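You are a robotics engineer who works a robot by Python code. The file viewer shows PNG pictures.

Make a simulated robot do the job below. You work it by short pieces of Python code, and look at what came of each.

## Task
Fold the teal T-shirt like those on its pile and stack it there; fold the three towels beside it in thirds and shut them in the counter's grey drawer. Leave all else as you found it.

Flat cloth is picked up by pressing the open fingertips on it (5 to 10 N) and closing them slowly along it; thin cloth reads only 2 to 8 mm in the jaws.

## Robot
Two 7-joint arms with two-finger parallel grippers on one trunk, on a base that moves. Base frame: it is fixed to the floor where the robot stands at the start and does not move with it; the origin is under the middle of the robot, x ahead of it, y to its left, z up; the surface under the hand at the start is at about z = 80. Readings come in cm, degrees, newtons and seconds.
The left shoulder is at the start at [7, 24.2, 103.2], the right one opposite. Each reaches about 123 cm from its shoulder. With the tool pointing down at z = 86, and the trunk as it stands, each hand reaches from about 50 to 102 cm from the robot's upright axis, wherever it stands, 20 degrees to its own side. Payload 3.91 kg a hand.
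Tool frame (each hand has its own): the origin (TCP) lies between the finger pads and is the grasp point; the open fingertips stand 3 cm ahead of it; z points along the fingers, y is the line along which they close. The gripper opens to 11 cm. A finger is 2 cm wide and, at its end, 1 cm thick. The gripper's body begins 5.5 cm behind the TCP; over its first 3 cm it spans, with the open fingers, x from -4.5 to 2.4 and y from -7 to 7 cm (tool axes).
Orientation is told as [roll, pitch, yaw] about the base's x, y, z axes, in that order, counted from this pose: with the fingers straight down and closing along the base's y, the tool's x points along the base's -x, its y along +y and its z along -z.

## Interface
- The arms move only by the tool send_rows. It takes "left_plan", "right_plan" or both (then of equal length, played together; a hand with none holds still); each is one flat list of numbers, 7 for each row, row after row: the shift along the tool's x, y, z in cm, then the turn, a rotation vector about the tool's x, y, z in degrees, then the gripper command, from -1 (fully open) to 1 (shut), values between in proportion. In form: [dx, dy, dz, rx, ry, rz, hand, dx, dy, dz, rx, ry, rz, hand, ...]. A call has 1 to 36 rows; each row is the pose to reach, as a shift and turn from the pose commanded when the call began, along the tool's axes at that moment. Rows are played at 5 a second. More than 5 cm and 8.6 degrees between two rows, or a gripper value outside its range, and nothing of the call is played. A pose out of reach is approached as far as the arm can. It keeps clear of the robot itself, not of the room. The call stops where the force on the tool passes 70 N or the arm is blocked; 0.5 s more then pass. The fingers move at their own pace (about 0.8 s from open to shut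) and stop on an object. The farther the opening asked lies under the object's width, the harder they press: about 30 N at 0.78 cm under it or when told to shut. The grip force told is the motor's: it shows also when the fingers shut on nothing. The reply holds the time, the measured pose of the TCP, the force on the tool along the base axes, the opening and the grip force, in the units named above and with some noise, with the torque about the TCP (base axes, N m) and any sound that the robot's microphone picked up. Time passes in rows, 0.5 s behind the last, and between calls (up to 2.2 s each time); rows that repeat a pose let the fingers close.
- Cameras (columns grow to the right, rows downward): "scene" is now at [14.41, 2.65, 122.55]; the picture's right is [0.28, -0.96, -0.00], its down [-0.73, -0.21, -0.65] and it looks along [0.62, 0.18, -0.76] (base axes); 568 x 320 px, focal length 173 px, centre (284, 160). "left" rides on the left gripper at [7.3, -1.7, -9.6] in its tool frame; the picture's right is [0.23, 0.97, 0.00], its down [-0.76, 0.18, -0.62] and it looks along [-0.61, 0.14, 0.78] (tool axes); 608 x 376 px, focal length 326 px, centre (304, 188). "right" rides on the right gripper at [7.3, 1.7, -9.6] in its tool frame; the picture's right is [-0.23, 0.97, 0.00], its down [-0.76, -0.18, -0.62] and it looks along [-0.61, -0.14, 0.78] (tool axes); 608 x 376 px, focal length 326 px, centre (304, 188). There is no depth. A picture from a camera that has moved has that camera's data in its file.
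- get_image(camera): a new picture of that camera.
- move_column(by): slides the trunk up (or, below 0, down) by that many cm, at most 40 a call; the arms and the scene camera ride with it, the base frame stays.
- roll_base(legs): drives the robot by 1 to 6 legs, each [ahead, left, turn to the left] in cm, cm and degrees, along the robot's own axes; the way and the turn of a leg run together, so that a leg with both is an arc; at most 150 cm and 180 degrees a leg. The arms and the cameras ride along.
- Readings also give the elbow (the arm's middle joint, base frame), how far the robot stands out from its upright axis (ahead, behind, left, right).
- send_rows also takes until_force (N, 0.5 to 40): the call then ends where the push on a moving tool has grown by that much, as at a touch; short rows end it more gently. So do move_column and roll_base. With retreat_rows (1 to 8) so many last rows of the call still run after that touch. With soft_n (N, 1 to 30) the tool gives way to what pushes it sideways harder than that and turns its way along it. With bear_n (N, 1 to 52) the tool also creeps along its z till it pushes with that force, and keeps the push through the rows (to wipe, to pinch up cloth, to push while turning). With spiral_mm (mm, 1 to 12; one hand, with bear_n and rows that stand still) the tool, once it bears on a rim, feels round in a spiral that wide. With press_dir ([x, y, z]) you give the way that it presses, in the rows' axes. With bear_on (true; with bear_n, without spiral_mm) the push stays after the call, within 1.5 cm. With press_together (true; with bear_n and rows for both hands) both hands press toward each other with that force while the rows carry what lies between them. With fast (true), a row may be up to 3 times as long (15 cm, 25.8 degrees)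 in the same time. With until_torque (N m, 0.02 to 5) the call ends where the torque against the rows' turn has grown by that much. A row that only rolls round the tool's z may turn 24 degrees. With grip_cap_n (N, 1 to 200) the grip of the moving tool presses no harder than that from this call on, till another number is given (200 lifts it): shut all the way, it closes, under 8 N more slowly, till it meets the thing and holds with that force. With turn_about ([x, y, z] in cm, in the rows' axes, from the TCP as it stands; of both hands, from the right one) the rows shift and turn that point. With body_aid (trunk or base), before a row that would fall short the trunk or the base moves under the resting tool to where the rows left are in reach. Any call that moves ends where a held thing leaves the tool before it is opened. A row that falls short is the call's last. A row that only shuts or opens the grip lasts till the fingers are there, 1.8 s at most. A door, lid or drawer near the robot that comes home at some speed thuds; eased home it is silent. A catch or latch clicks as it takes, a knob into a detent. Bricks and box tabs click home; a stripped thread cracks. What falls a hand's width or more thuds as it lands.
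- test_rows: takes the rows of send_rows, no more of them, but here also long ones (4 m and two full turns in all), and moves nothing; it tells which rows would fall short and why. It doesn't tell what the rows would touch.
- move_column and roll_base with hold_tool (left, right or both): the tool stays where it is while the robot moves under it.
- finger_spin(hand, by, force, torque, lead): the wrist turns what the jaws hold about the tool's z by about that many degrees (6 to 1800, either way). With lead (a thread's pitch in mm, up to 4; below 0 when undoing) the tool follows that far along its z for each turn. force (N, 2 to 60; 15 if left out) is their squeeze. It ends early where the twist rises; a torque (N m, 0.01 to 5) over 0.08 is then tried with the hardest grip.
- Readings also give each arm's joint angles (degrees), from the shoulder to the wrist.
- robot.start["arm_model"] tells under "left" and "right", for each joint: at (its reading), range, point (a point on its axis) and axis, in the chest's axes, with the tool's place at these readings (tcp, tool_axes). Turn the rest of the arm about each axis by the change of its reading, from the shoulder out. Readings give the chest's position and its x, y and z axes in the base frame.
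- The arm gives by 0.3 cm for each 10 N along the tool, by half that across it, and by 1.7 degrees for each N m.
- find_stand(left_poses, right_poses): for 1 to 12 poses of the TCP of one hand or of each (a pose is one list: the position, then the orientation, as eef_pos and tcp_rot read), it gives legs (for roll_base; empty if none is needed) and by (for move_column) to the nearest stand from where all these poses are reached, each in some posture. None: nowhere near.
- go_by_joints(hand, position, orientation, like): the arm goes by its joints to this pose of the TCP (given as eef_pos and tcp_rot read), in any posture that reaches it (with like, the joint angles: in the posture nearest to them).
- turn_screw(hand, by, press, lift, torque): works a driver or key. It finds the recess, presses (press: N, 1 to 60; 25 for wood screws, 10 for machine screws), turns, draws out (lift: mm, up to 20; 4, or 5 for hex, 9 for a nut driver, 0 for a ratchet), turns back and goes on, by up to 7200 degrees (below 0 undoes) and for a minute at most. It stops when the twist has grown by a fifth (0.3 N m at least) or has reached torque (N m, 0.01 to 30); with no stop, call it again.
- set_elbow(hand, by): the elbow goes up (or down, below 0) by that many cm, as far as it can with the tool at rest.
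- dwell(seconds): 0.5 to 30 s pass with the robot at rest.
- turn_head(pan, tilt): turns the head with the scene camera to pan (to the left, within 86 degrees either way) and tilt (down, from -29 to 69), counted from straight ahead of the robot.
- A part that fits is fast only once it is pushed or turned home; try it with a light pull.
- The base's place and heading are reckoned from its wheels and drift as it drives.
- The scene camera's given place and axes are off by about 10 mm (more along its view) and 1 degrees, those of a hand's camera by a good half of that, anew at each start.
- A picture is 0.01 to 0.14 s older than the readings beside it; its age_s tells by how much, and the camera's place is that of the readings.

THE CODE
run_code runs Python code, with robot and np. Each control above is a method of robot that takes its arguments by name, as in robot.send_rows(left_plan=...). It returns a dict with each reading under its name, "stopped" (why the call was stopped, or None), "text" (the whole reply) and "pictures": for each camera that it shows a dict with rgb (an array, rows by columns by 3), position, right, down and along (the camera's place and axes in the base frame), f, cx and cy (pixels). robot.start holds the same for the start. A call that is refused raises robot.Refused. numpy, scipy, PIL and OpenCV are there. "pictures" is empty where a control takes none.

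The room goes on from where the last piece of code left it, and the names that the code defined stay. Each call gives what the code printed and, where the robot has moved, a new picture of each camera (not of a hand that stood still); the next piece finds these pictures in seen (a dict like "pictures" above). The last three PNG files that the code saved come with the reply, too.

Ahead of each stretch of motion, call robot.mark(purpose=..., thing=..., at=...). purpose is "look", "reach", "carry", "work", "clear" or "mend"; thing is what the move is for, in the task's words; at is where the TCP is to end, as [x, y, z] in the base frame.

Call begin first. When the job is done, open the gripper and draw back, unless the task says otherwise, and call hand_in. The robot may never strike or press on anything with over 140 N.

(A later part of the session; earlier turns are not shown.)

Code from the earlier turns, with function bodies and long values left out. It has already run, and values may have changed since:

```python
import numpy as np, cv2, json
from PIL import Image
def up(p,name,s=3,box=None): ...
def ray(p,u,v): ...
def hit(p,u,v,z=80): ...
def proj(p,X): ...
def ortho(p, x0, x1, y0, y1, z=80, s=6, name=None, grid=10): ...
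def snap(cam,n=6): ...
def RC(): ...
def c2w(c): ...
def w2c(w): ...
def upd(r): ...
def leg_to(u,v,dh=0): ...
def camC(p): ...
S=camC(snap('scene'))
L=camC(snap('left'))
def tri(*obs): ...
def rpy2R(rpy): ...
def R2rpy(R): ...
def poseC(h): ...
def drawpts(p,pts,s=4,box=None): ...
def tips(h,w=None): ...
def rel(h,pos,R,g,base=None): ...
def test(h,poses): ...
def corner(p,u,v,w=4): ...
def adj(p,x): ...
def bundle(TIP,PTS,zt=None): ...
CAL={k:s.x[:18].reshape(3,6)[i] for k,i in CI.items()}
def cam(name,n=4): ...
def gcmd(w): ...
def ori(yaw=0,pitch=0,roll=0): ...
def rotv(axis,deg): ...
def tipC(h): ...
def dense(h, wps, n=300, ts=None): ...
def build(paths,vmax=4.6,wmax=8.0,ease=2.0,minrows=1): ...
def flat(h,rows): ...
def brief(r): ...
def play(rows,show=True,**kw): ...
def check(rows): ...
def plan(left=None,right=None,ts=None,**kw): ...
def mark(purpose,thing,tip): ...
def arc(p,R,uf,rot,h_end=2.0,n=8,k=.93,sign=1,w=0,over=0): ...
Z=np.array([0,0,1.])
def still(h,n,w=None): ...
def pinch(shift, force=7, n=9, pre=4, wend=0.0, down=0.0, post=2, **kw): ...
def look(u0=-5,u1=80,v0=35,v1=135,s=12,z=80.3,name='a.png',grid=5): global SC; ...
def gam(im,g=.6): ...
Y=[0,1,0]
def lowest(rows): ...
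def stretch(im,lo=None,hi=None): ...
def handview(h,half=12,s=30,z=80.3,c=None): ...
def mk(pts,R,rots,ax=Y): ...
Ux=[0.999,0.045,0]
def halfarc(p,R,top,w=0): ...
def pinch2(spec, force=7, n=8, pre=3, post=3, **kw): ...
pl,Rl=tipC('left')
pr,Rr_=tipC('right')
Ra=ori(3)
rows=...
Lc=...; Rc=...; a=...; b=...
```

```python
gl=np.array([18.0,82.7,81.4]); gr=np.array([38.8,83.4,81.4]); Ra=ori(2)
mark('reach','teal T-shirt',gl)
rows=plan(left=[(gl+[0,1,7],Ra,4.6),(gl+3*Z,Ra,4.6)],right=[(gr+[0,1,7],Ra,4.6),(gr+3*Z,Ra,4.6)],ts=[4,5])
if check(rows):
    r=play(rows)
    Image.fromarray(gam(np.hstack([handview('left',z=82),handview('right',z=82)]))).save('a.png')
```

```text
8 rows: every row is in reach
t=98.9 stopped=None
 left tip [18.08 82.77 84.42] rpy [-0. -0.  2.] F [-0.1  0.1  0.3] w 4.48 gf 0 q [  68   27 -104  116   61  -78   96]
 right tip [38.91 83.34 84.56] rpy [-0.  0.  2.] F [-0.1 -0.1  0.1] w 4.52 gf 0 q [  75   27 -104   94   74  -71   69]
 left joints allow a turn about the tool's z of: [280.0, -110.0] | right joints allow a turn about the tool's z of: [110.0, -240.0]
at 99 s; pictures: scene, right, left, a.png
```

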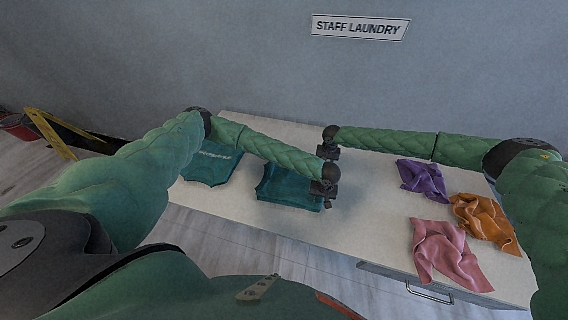

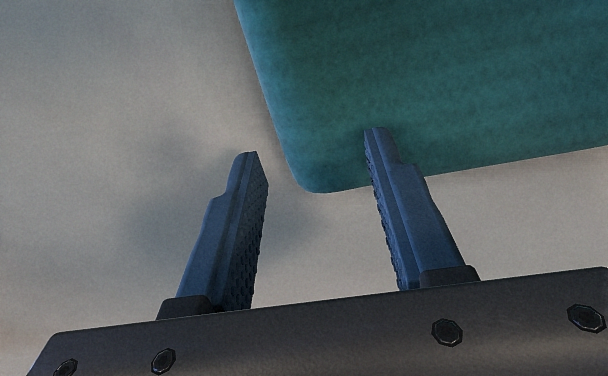

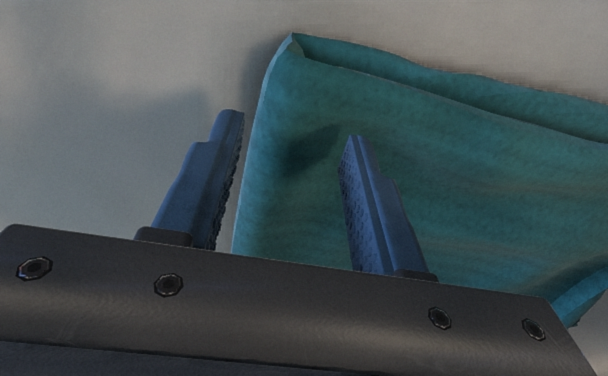

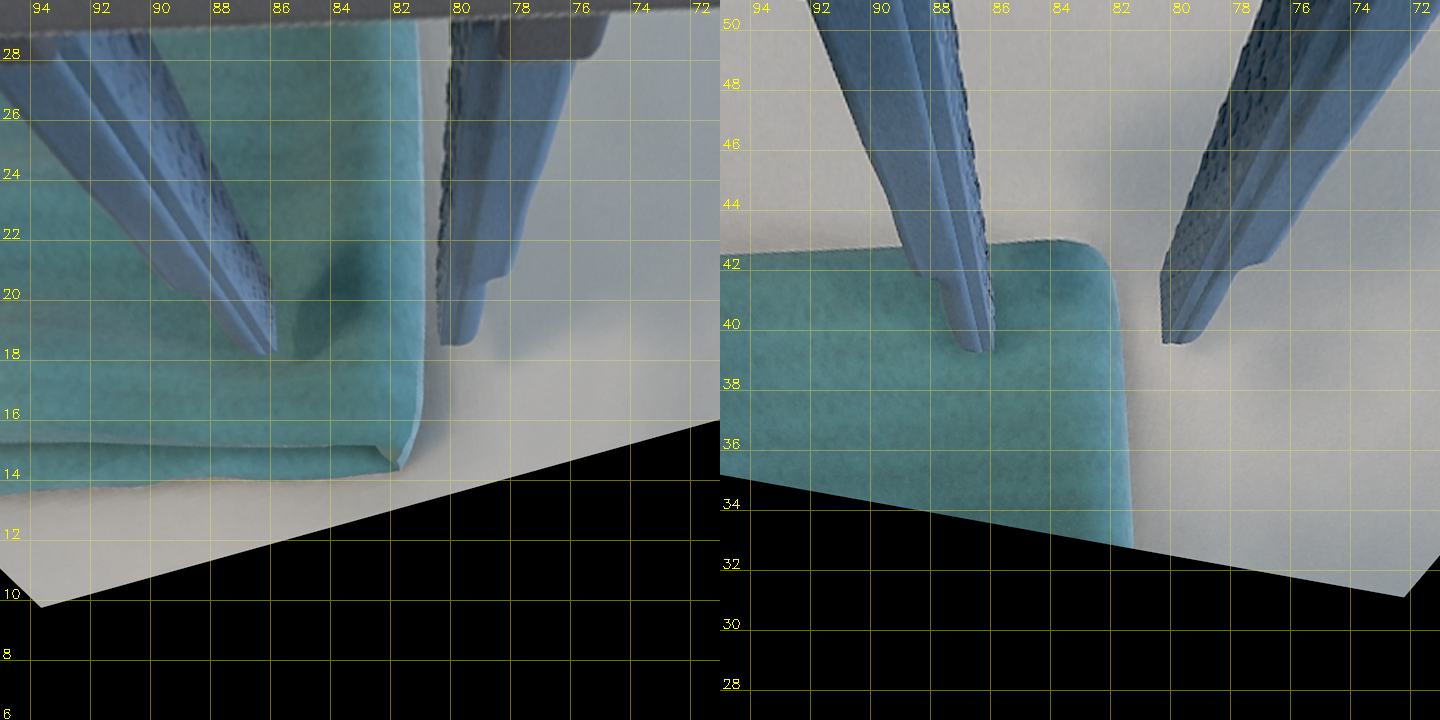

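```python
rows={}
for h,g in(('left',gl),('right',gr+[0,.3,0])):
    p,R=tipC(h); rows[h]=[(np.r_[g[:2],z],R,4.6) for z in (83.2,82.2,81.6,81.2,80.9)]
r=play(rows,until_force=3)
rows={}
for h in('left','right'):
    p,R=tipC(h); rows[h]=[(p+R[:,1]*.5*min(i,7)/8*2.3,R,4.6*(1-i/8)) for i in range(1,9)]; rows[h]+=[rows[h][-1]]*3
r=play(rows)
```

```text
t=101.3 stopped=stopped in row 5 (right hand): the force on the tool changed by as much as was asked; the commanded pose now lies on the row's line, as far along as the tool got
 left tip [18.01 82.72 81.09] rpy [-0. -0.  2.] F [-0.2 -0.1  1.9] w 4.48 gf 0 q [  66   26 -105  113   59  -77   96]
 right tip [38.82 83.75 81.13] rpy [-0.  0.  2.] F [-0.3 -0.2  2.7] w 4.52 gf 0 q [  73   26 -104   91   72  -69   69]
 left joints allow a turn about the tool's z of: [280.0, -130.0] | right joints allow a turn about the tool's z of: [110.0, -240.0] | stopped in row 5 (right hand): the force on the tool changed by as much as was asked; the commanded pose now lies on the row's line, as far along as the tool got
t=108.6 stopped=None
 left tip [18.01 83.68 81.17] rpy [-0. -0.  2.] F [ 0.6 -0.6  3.3] w 0.84 gf 11 q [  66   28 -105  114   59  -76   95]
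 right tip [38.77 84.67 81.19] rpy [-0.  0.  2.] F [-0.8 -1.   4.3] w 0.76 gf 27 q [  73   25 -104   91   72  -70   69]
 left joints allow a turn about the tool's z of: [280.0, -130.0] | right joints allow a turn about the tool's z of: [110.0, -240.0]
at 109 s; pictures: scene, right, left
```

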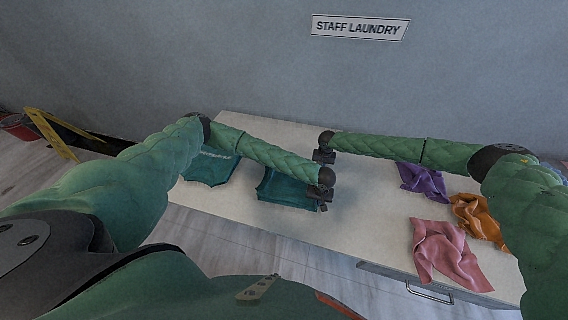

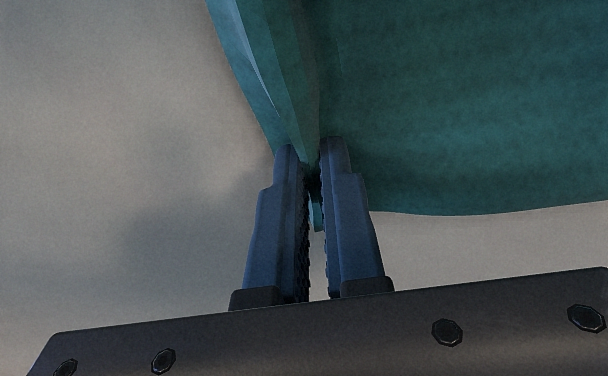

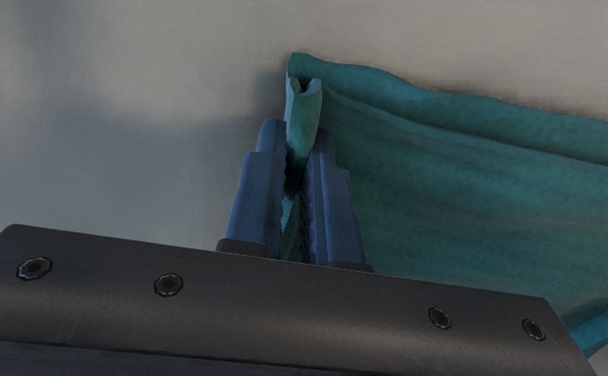

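```python
pl,Rl=tipC('left'); pr,Rr_=tipC('right'); m0=(pl+pr)/2
def pair(m,dyaw,tilt=0,ax=Y,spread=0):
    Q=rotv(Z,dyaw); m=np.asarray(m,float); d=(pl-pr); d[2]=0; d=d/2*(1+spread/np.linalg.norm(d))
    T=rotv(ax,tilt)
    return (m+Q@d,T@Q@Rl,0),(m-Q@d,T@Q@Rr_,0)
ang=np.degrees(np.arctan2((pr-pl)[1],(pr-pl)[0])); print(ang)
DY=-90-ang
W=[pair([28,92,93],0),pair([27.6,101,107],0),pair([27,105,118],0),pair([24,104,122.5],DY*.25),pair([20,102,123],DY*.5),pair([16,100,123],DY*.75),pair([13,98,123],DY)]
rows=plan(left=[w[0] for w in W],right=[w[1] for w in W],vmax=4,wmax=6.5,ease=3)
mark('carry','teal T-shirt',[45,155,87])
if check(rows):
    r=play(rows)
    SC=cam('scene'); up(gam(SC['rgb']),'a.png',5,(150,40,400,260))
```

```text
2.732957825574387
28 rows: every row is in reach
t=116.1 stopped=None
 left tip [ 12.83 108.46 122.86] rpy [ -0.  -0. -91.] F [ 0.   0.  -0.5] w 0.76 gf 10 q [ 93  63 -83 142  99 -95 -11]
 right tip [ 12.72  87.61 122.77] rpy [ -0.   0. -90.] F [-0.2  0.1 -0.5] w 0.64 gf 24 q [ 145   12 -133  133  126  -42  173]
 left joints allow a turn about the tool's z of: [160.0, -180.0] | right joints allow a turn about the tool's z of: [30.0, -360.0]
at 117 s; pictures: scene, right, left, a.png
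```

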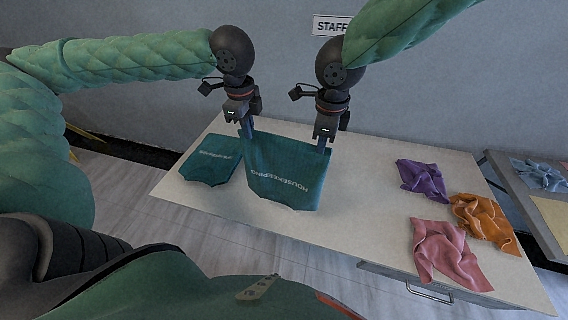

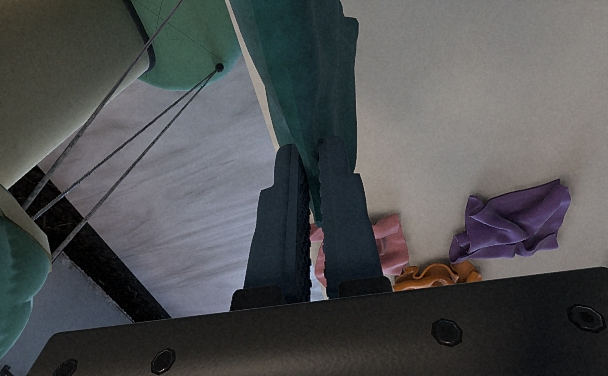

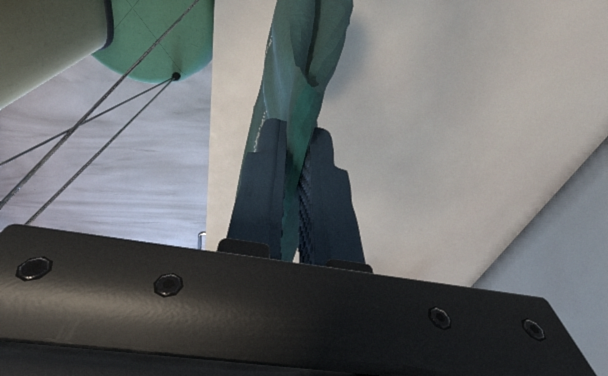

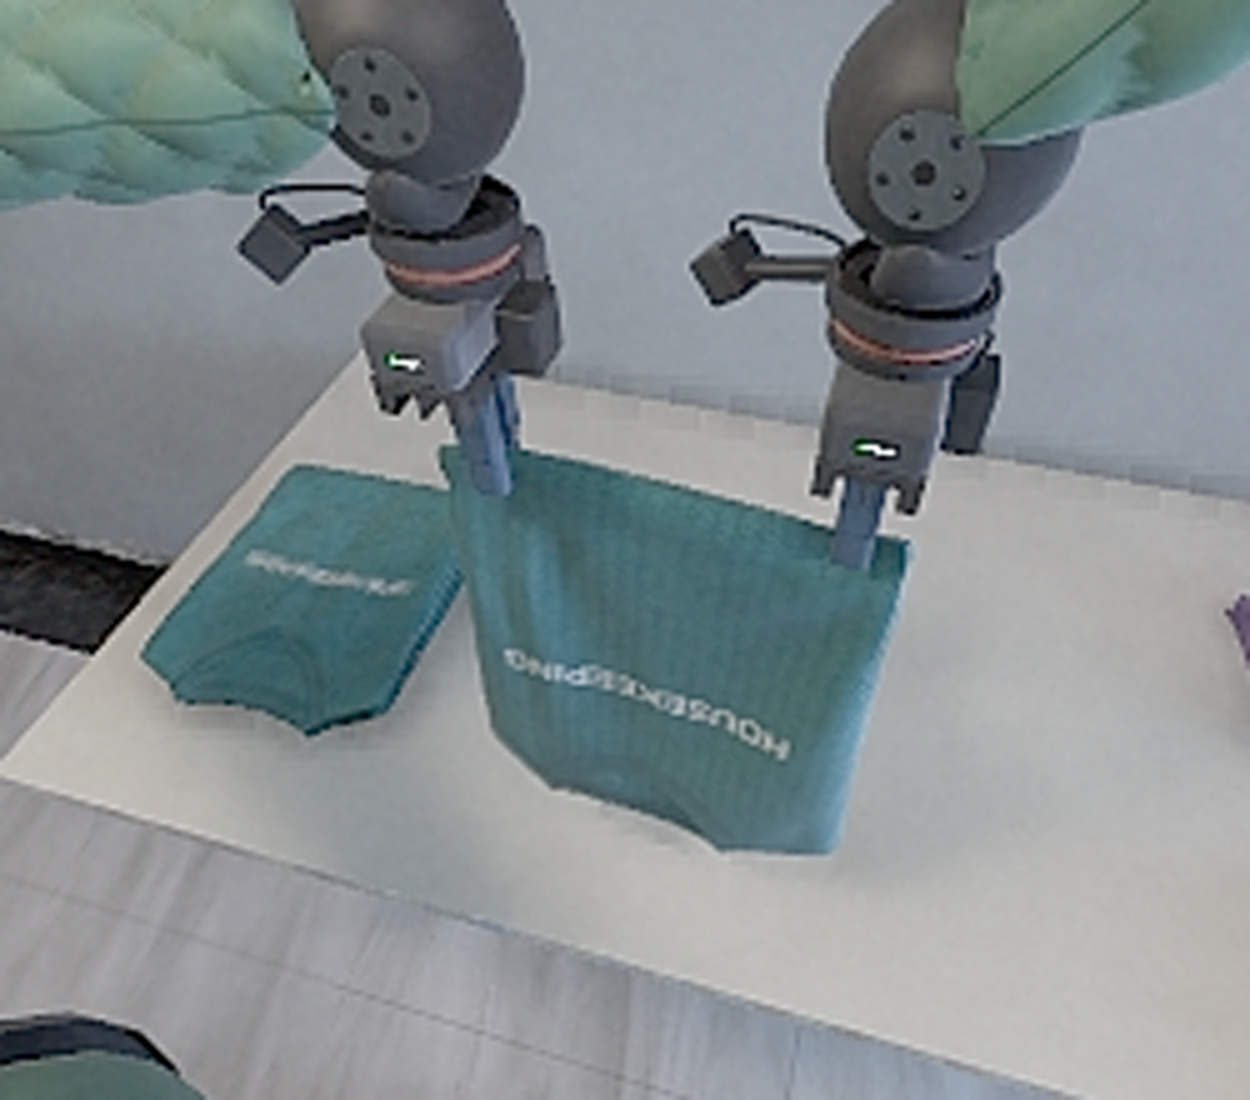

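```python
def hitu(p,u,v,uu,ax=0):
    d=ray(p,u,v); return p['position']+d*(uu-p['position'][ax])/d[ax]
def px(x,y,s=5,b=(150,40)): return x/s+b[0],y/s+b[1]
for n,q in dict(tipL=(553,788),tipR=(724,851),shL=(493,738),shR=(834,853),topL=(442,447),topR=(910,541)).items(): print(n,hitu(SC,*px(*q),12.3).round(1))
SCa=SC
lg=leg_to(-33,132.5); print(lg)
r=upd(robot.roll_base(legs=[lg])); brief(r)
look(-5,80,100,180,13,80,'b.png'); up(gam(SC['rgb']),'a.png',5,(150,40,400,260))
```

```text
tipL [ 12.3 109.7  84.5]
tipR [12.3 93.2 80.7]
shL [ 12.3 114.5  91.3]
shR [12.3 83.6 86.2]
topL [ 12.3 111.7 125. ]
topR [ 12.3  85.  124.7]
[2.7688555276090994, 46.563077533823886, -0.29999999999999727]
t=121.0 stopped=None
 left tip [ 15.36 155.47 122.93] rpy [ -0.  -0. -91.] F [ 0.  -0.4 -1. ] w 0.76 gf 10 q [ 93  63 -83 142  99 -95 -11]
 right tip [ 15.28 134.63 122.8 ] rpy [ -0.   0. -90.] F [-0.3  0.2 -0.3] w 0.64 gf 23 q [ 145   12 -133  133  126  -42  173]
at 122 s; pictures: scene, right, left, b.png, a.png
```

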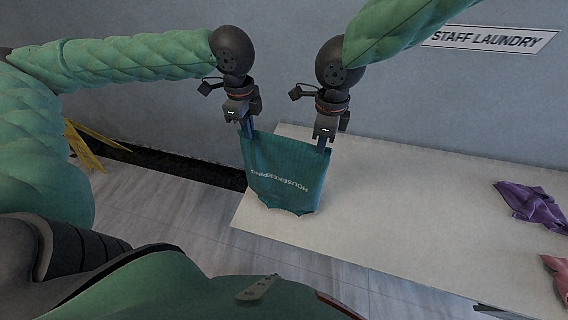

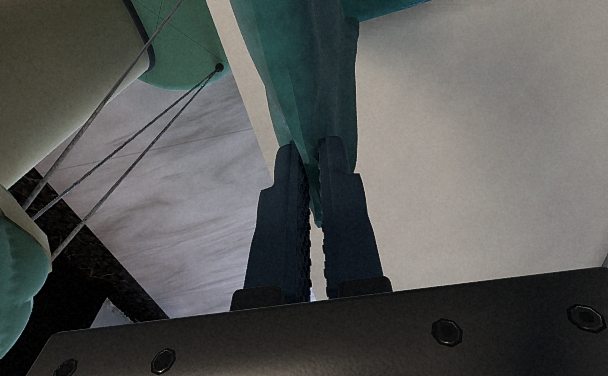

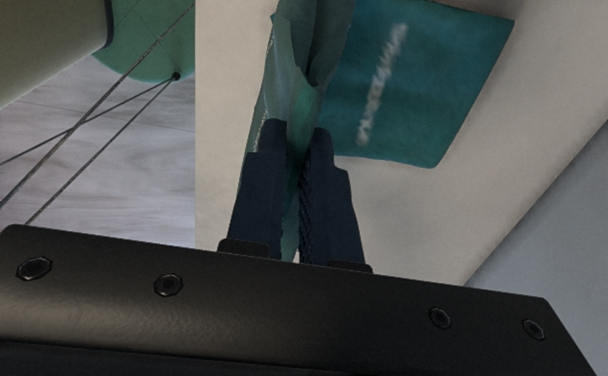

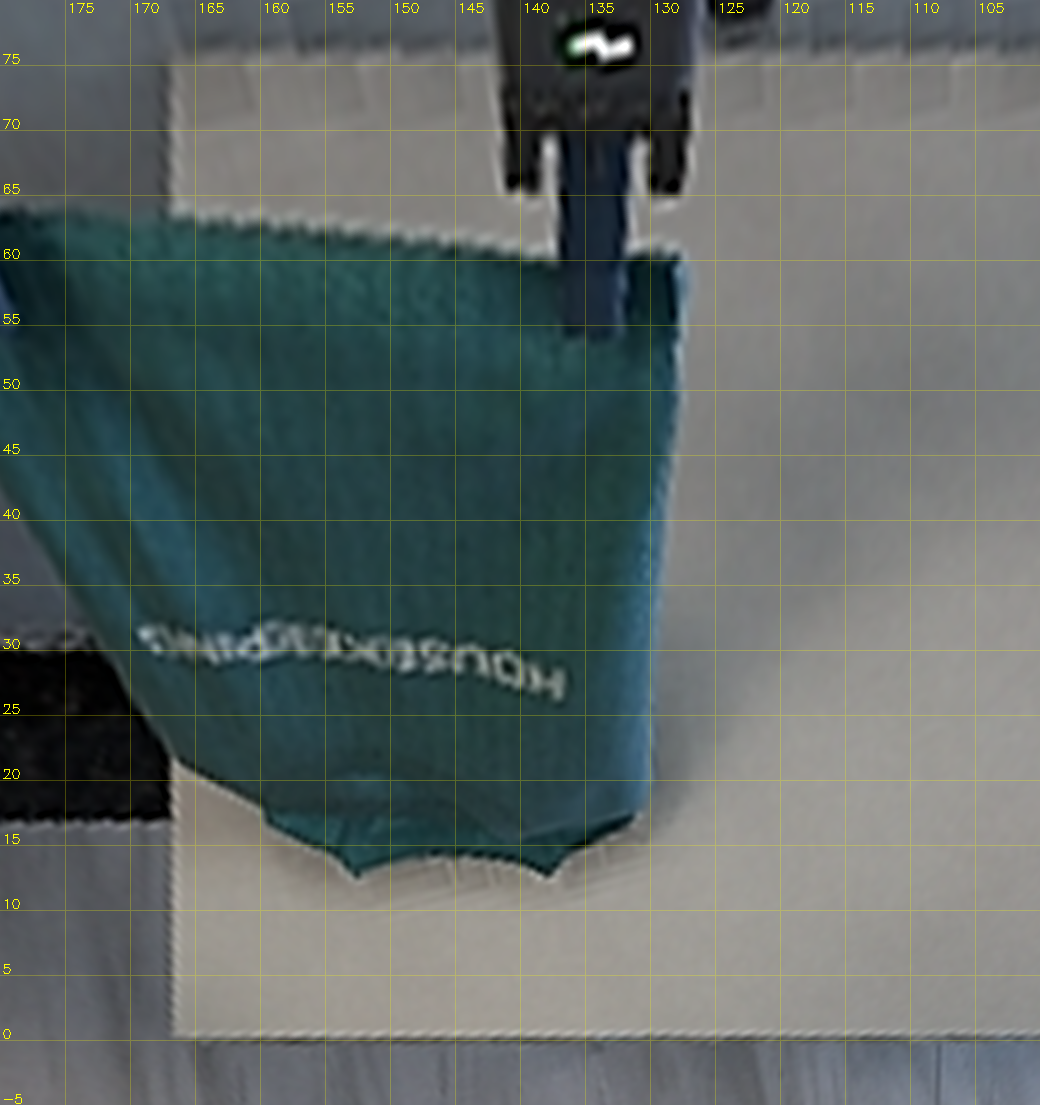

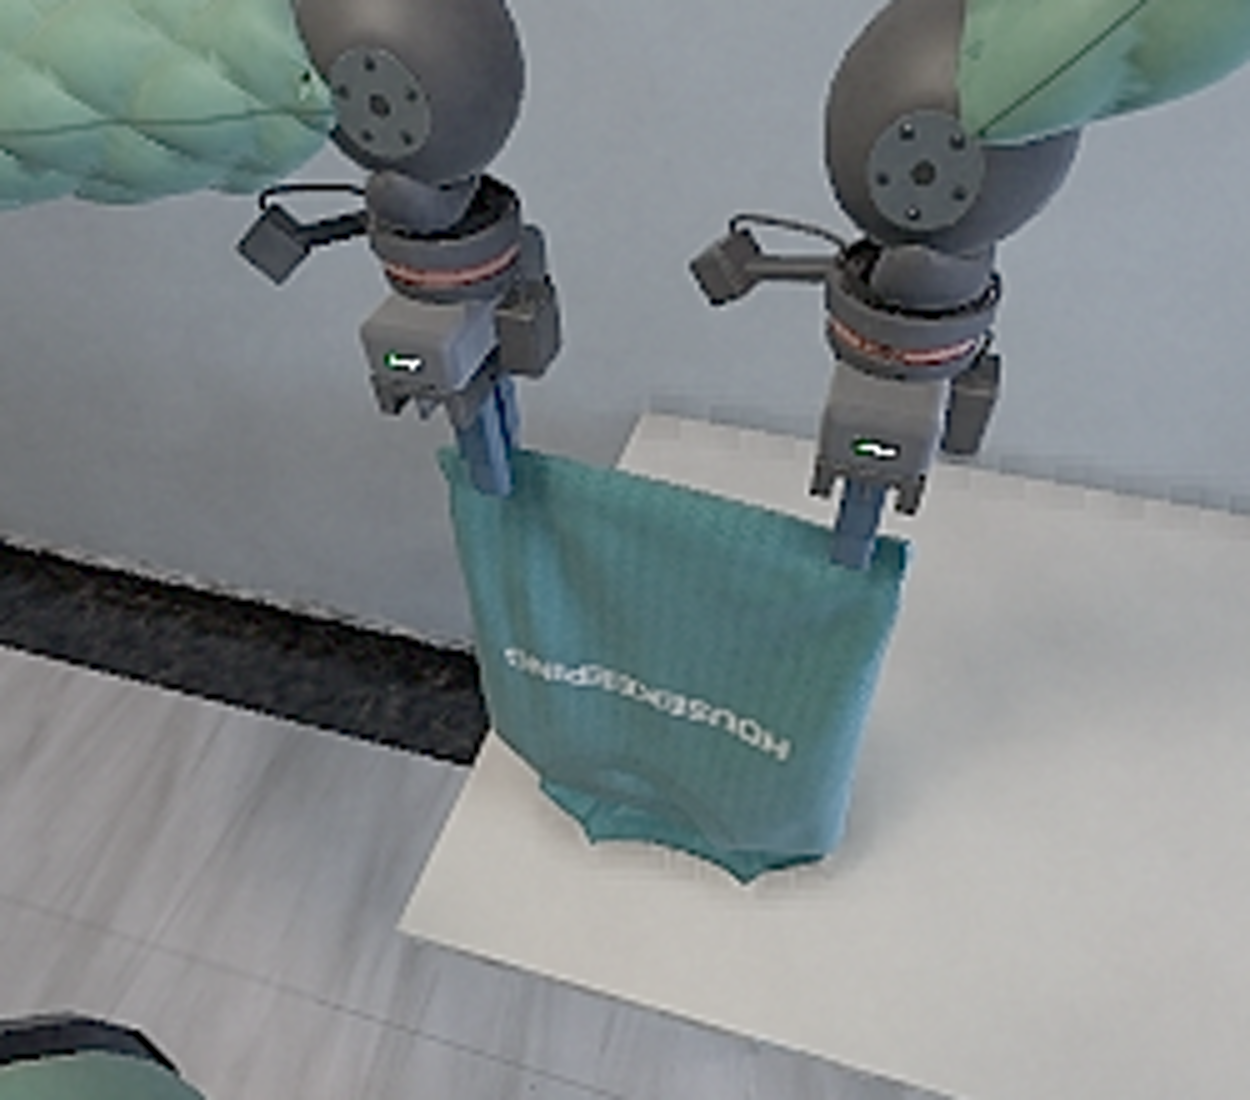

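```python
Lc=cam('left'); Rc=cam('right')
La=adj(L,CAL['left']); Sa=adj(S,CAL['scene'])
print('far right top',tri((Lc,514,20),(La,580/2,433/2)),tri((Lc,514,20),(Sa,742/3,420/3)))
print('far left top',tri((Lc,436,168),(Sa,623/3,400/3)))
print('collar L',tri((SC,*px(592,841)),(La,988/2,78/2)),'collar R',tri((SC,*px(746,883)),(La,769/2,30/2)))
print('print left end',tri((Lc,361,146),(Sa,596/3,455/3)),'print right end',tri((Lc,402,24),(La,648/2,294/2)))
a=ortho(Lc,-5,80,120,175,80,10,None,5);b=ortho(Lc,-5,80,120,175,84,10,None,5)
Image.fromarray(gam(np.hstack([a,b]))).save('a.png')
up(gam(Lc['rgb']),'b.png',4,(220,0,420,200));up(gam(Rc['rgb']),'c.png',4,(200,0,420,220))
```

```text
far right top (array([ 89.06, 148.08,  29.35]), [9.52, 9.52]) (array([ 76.17, 154.42,  45.59]), [4.88, 4.88])
far left top (array([ 34.02, 143.73, 100.47]), [2.44, 2.44])
collar L (array([ 12.23, 152.32,  81.07]), [0.13, 0.13]) collar R (array([ 13.15, 137.69,  78.92]), [0.05, 0.05])
print left end (array([ 24.32, 143.18,  97.32]), [2.82, 2.82]) print right end (array([ 49.15, 145.86,  43.93]), [5.65, 5.65])
at 122 s; pictures: a.png, b.png, c.png
```

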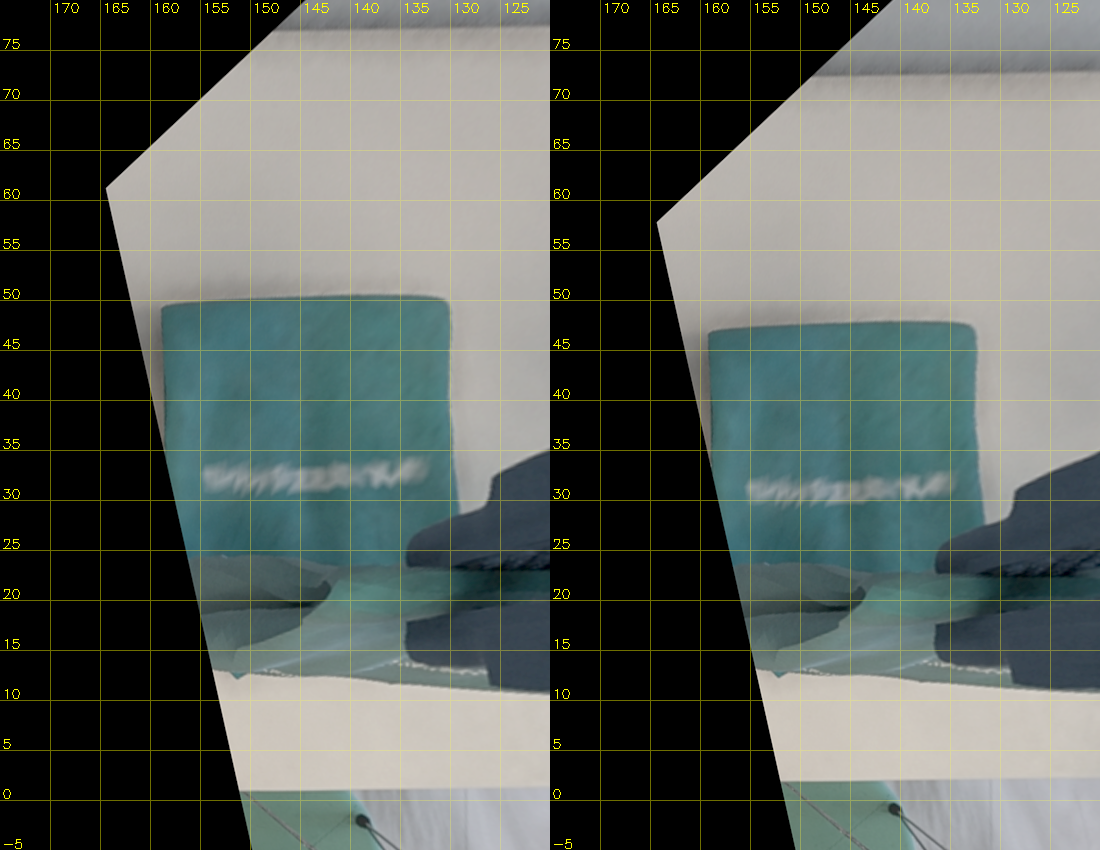

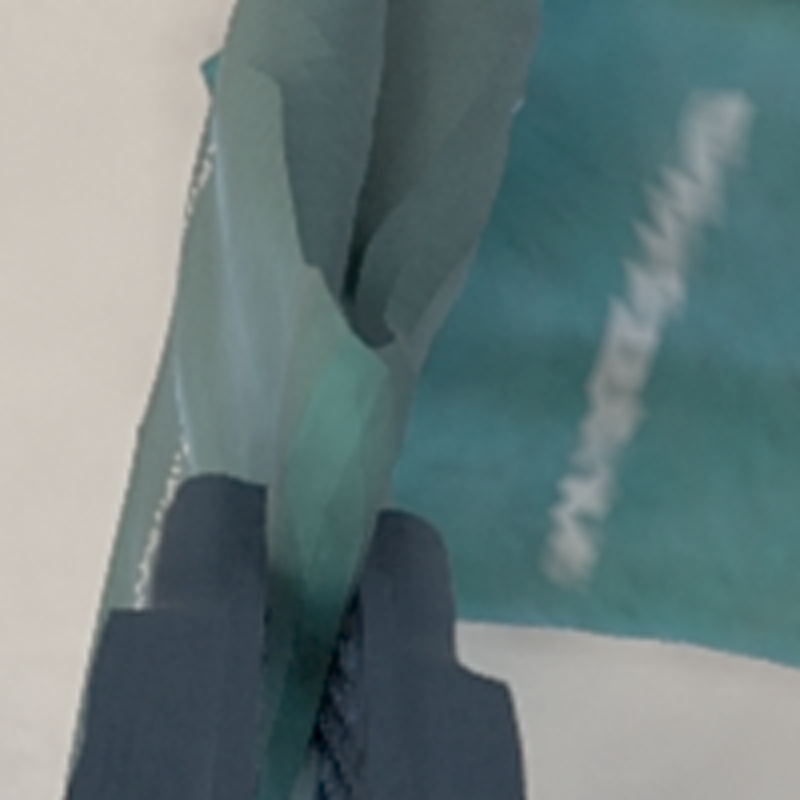

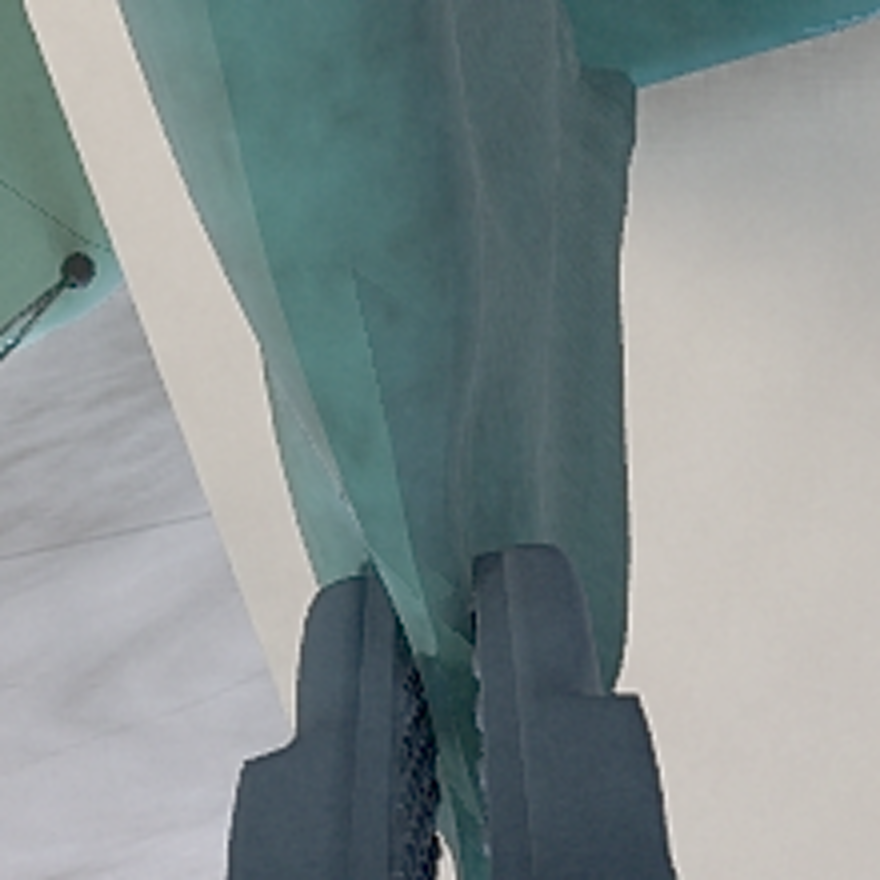

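```python
pl,Rl=tipC('left'); pr,Rr_=tipC('right')
ang=np.degrees(np.arctan2(-(pl-pr)[0],(pl-pr)[1])); print(ang)
dy=1.5-ang
for top in (55,45,35):
    W=[pair([12,144.5,119],dy*.6,0),pair([13.5,144.4,116.3],dy,3),pair([20,144.5,113.5],dy,top*.25),pair([30,144.7,105],dy,top*.55),pair([38.5,144.9,95],dy,top*.85),pair([42.5,145,88.5],dy,top)]
    rows=plan(left=[w[0] for w in W],right=[w[1] for w in W],vmax=3,wmax=6.5,ease=3)
    ok=check(rows)
    if ok: break
print(top,lowest(rows))
if ok:
    r=play(rows)
    look(-5,70,115,175,15,85.5,'b.png'); up(gam(SC['rgb']),'a.png',8,(210,100,370,240))
```

```text
-0.21408142983602707
21 rows: left hand would fall short: row 3 (row 3: joint 4 at its end (1 is at the shoulder); short by 2.2 cm and 0.0 degrees; another posture of the arm reaches the last pose; with body_aid the robot looks for a place from which the rows are in reach)
21 rows: left hand would fall short: row 3 (row 3: joint 4 at its end (1 is at the shoulder); short by 2.0 cm and 0.0 degrees; another posture of the arm reaches the last pose; with body_aid the robot looks for a place from which the rows are in reach)
21 rows: left hand would fall short: row 3 (row 3: joint 4 at its end (1 is at the shoulder); short by 2.0 cm and 0.0 degrees; another posture of the arm reaches the last pose; with body_aid the robot looks for a place from which the rows are in reach)
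35 {'left': np.float64(91.9), 'right': np.float64(91.9)}
at 122 s; pictures: scene
```

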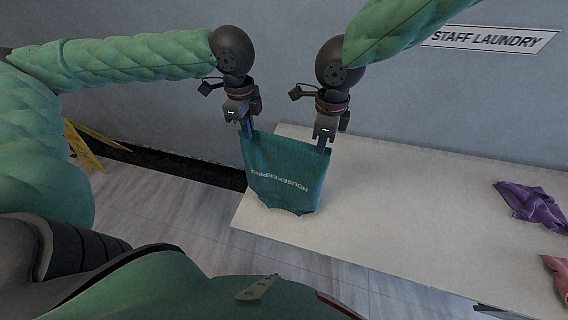

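```python
for top in (55,45,35):
    W=[pair([13,144.5,119.5],dy*.6,9),pair([14,144.4,116.3],dy,13),pair([20,144.5,113.5],dy,top*.35),pair([30,144.7,105],dy,top*.6),pair([38.5,144.9,95],dy,top*.85),pair([42.5,145,88.5],dy,top)]
    rows=plan(left=[w[0] for w in W],right=[w[1] for w in W],vmax=3,wmax=6.5,ease=3)
    ok=check(rows)
    if ok: break
print(top,lowest(rows))
if ok:
    r=play(rows)
    look(-5,70,115,175,15,85.5,'b.png'); up(gam(SC['rgb']),'a.png',8,(210,100,370,240))
```

```text
20 rows: every row is in reach
55 {'left': np.float64(88.3), 'right': np.float64(88.3)}
t=127.3 stopped=None
 left tip [ 42.48 155.5   88.38] rpy [-55.   0. -89.] F [-0.4 -1.9 -1.3] w 0.76 gf 9 q [  74   28 -105   63  119 -109  -54]
 right tip [ 42.95 134.68  88.29] rpy [-55.   1. -90.] F [-0.1  0.4  0.3] w 0.62 gf 23 q [  80    6 -122   53  140 -100  127]
 left joints allow a turn about the tool's z of: [110.0, -240.0] | right joints allow a turn about the tool's z of: [50.0, -300.0]
at 130 s; pictures: scene, right, left, b.png, a.png
```

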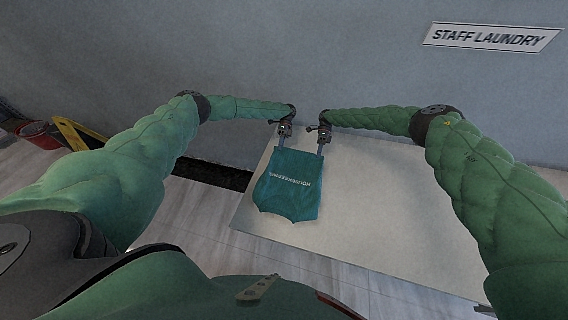

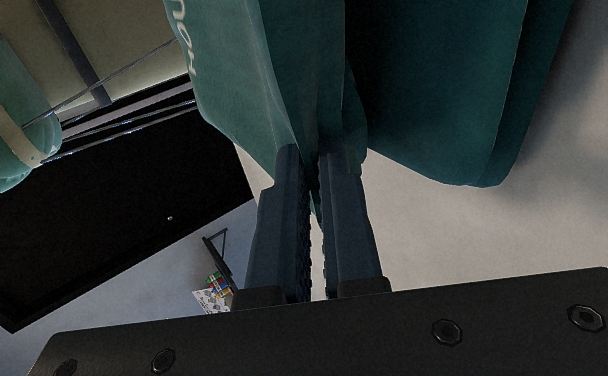

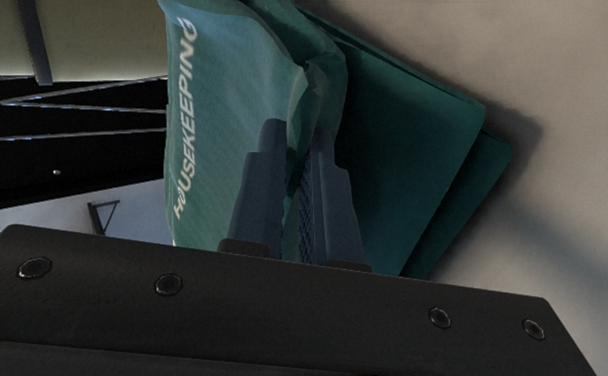

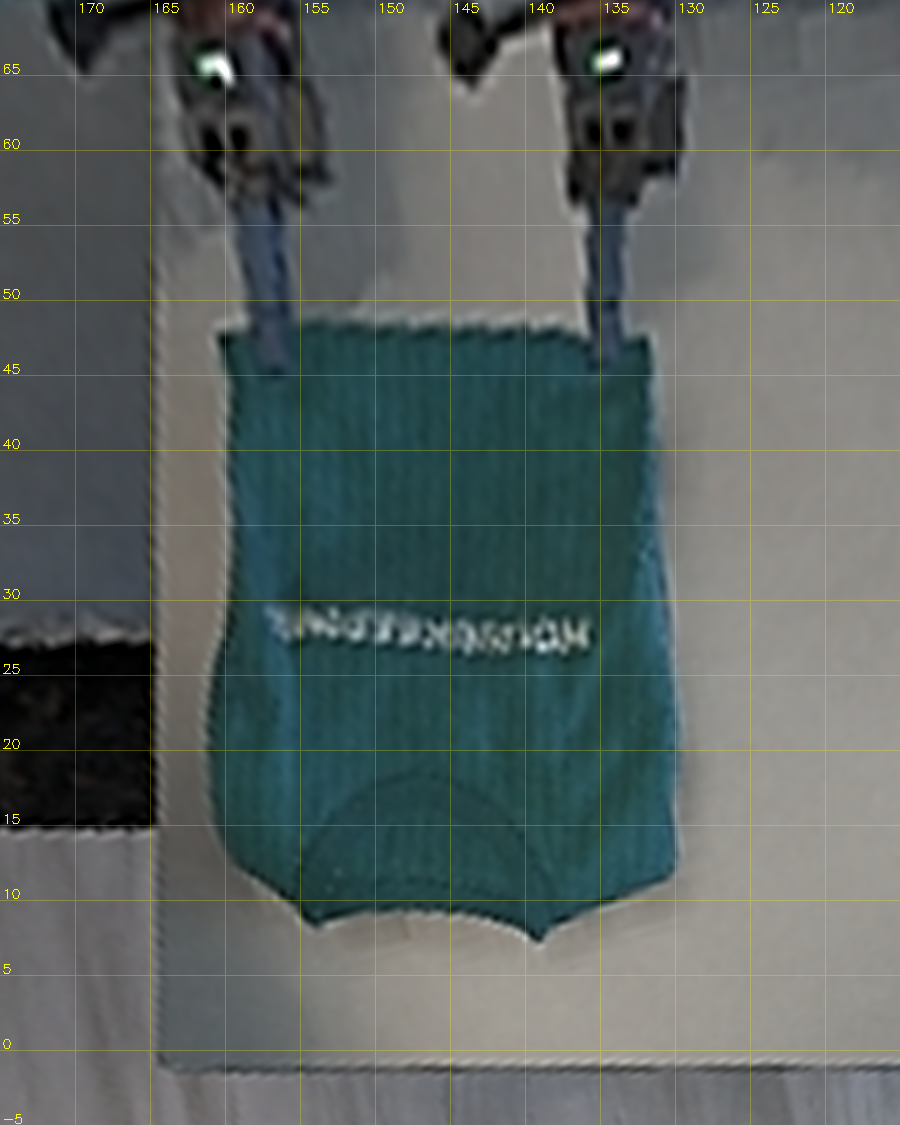

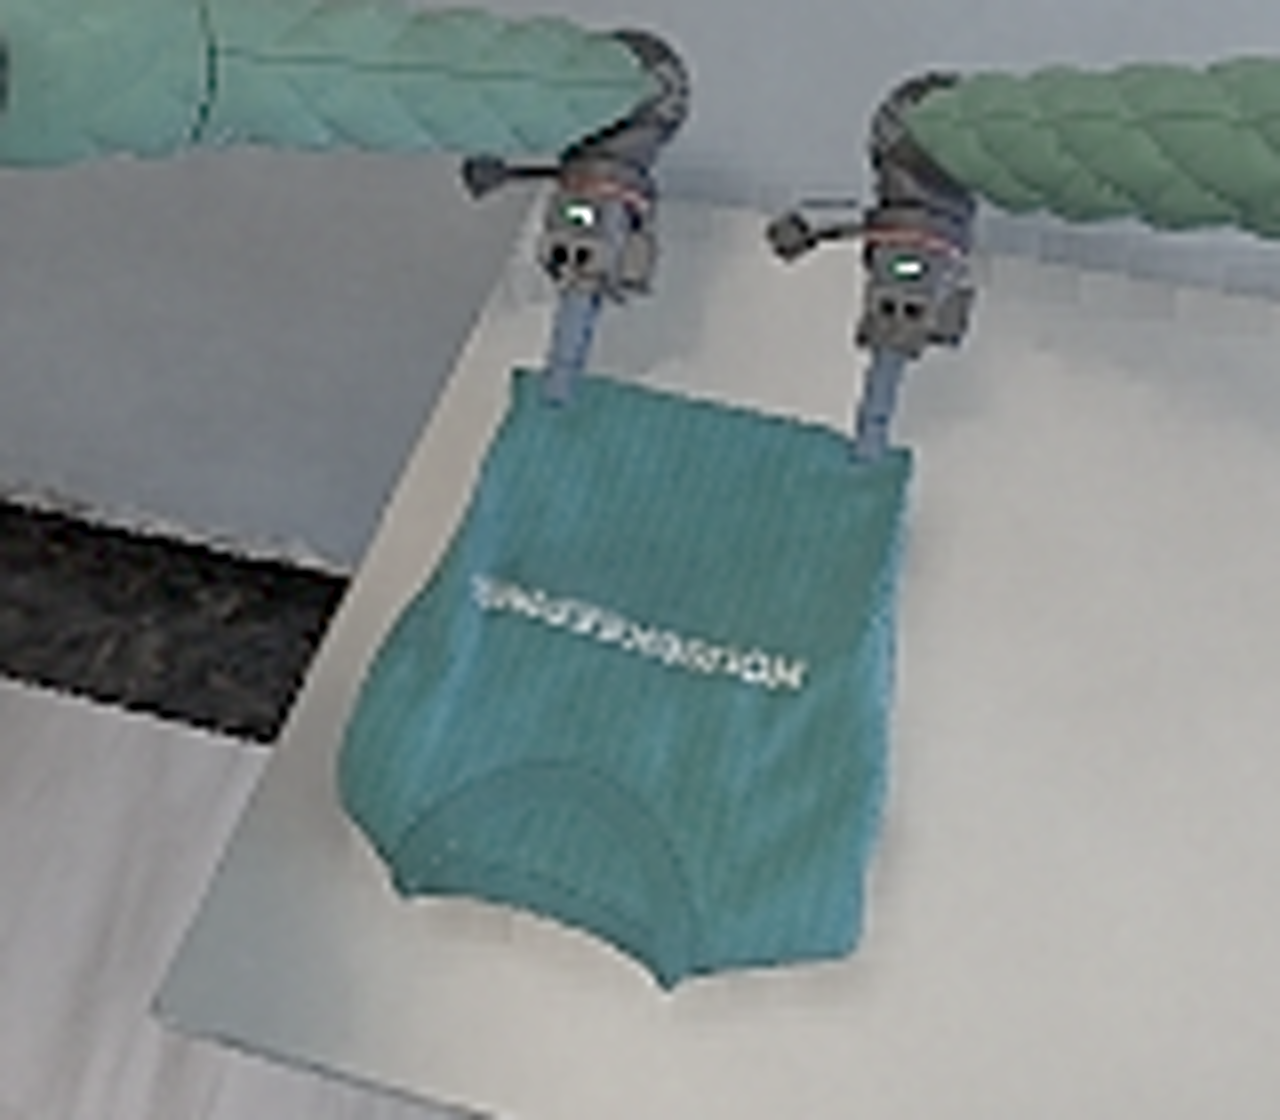

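```python
Lc2=cam('left'); Rc2=cam('right')
print('far left',tri((Lc2,485,105),(Lc,514,20)),'far right',tri((Rc2,485,182),(Lc,436,168)))
print('collar',tri((SC,210+405/8,100+897/8),(Lc2,158,0)))
pl,Rl=tipC('left'); pr,Rr_=tipC('right')
d=np.array([3.4,0,-1.0])
rows=plan(left=[(pl+d+[0.2,0,0],Rl,0)],right=[(pr+d-[0.2,0,0],Rr_,0)],vmax=1.5)
if check(rows):
    r=play(rows)
    look(-5,70,115,175,15,86,'b.png'); up(gam(SC['rgb']),'a.png',8,(210,100,370,240))
```

```text
far left (array([ 46.92, 159.29,  83.24]), [0.11, 0.11]) far right (array([ 47.83, 132.84,  83.59]), [0.28, 0.28])
collar (array([  9.06, 153.34,  83.97]), [1.0, 1.0])
5 rows: every row is in reach
t=131.0 stopped=None
 left tip [ 46.06 155.51  87.4 ] rpy [-55.   0. -89.] F [-0.6 -2.3 -1.4] w 0.76 gf 10 q [  74   24 -104   53  117 -112  -59]
 right tip [ 46.11 134.69  87.41] rpy [-55.   1. -90.] F [ 0.2  0.1 -0.1] w 0.62 gf 22 q [  78    2 -121   42  138 -105  123]
 left joints allow a turn about the tool's z of: [110.0, -240.0] | right joints allow a turn about the tool's z of: [60.0, -290.0]
at 131 s; pictures: scene, right, left, b.png, a.png
```

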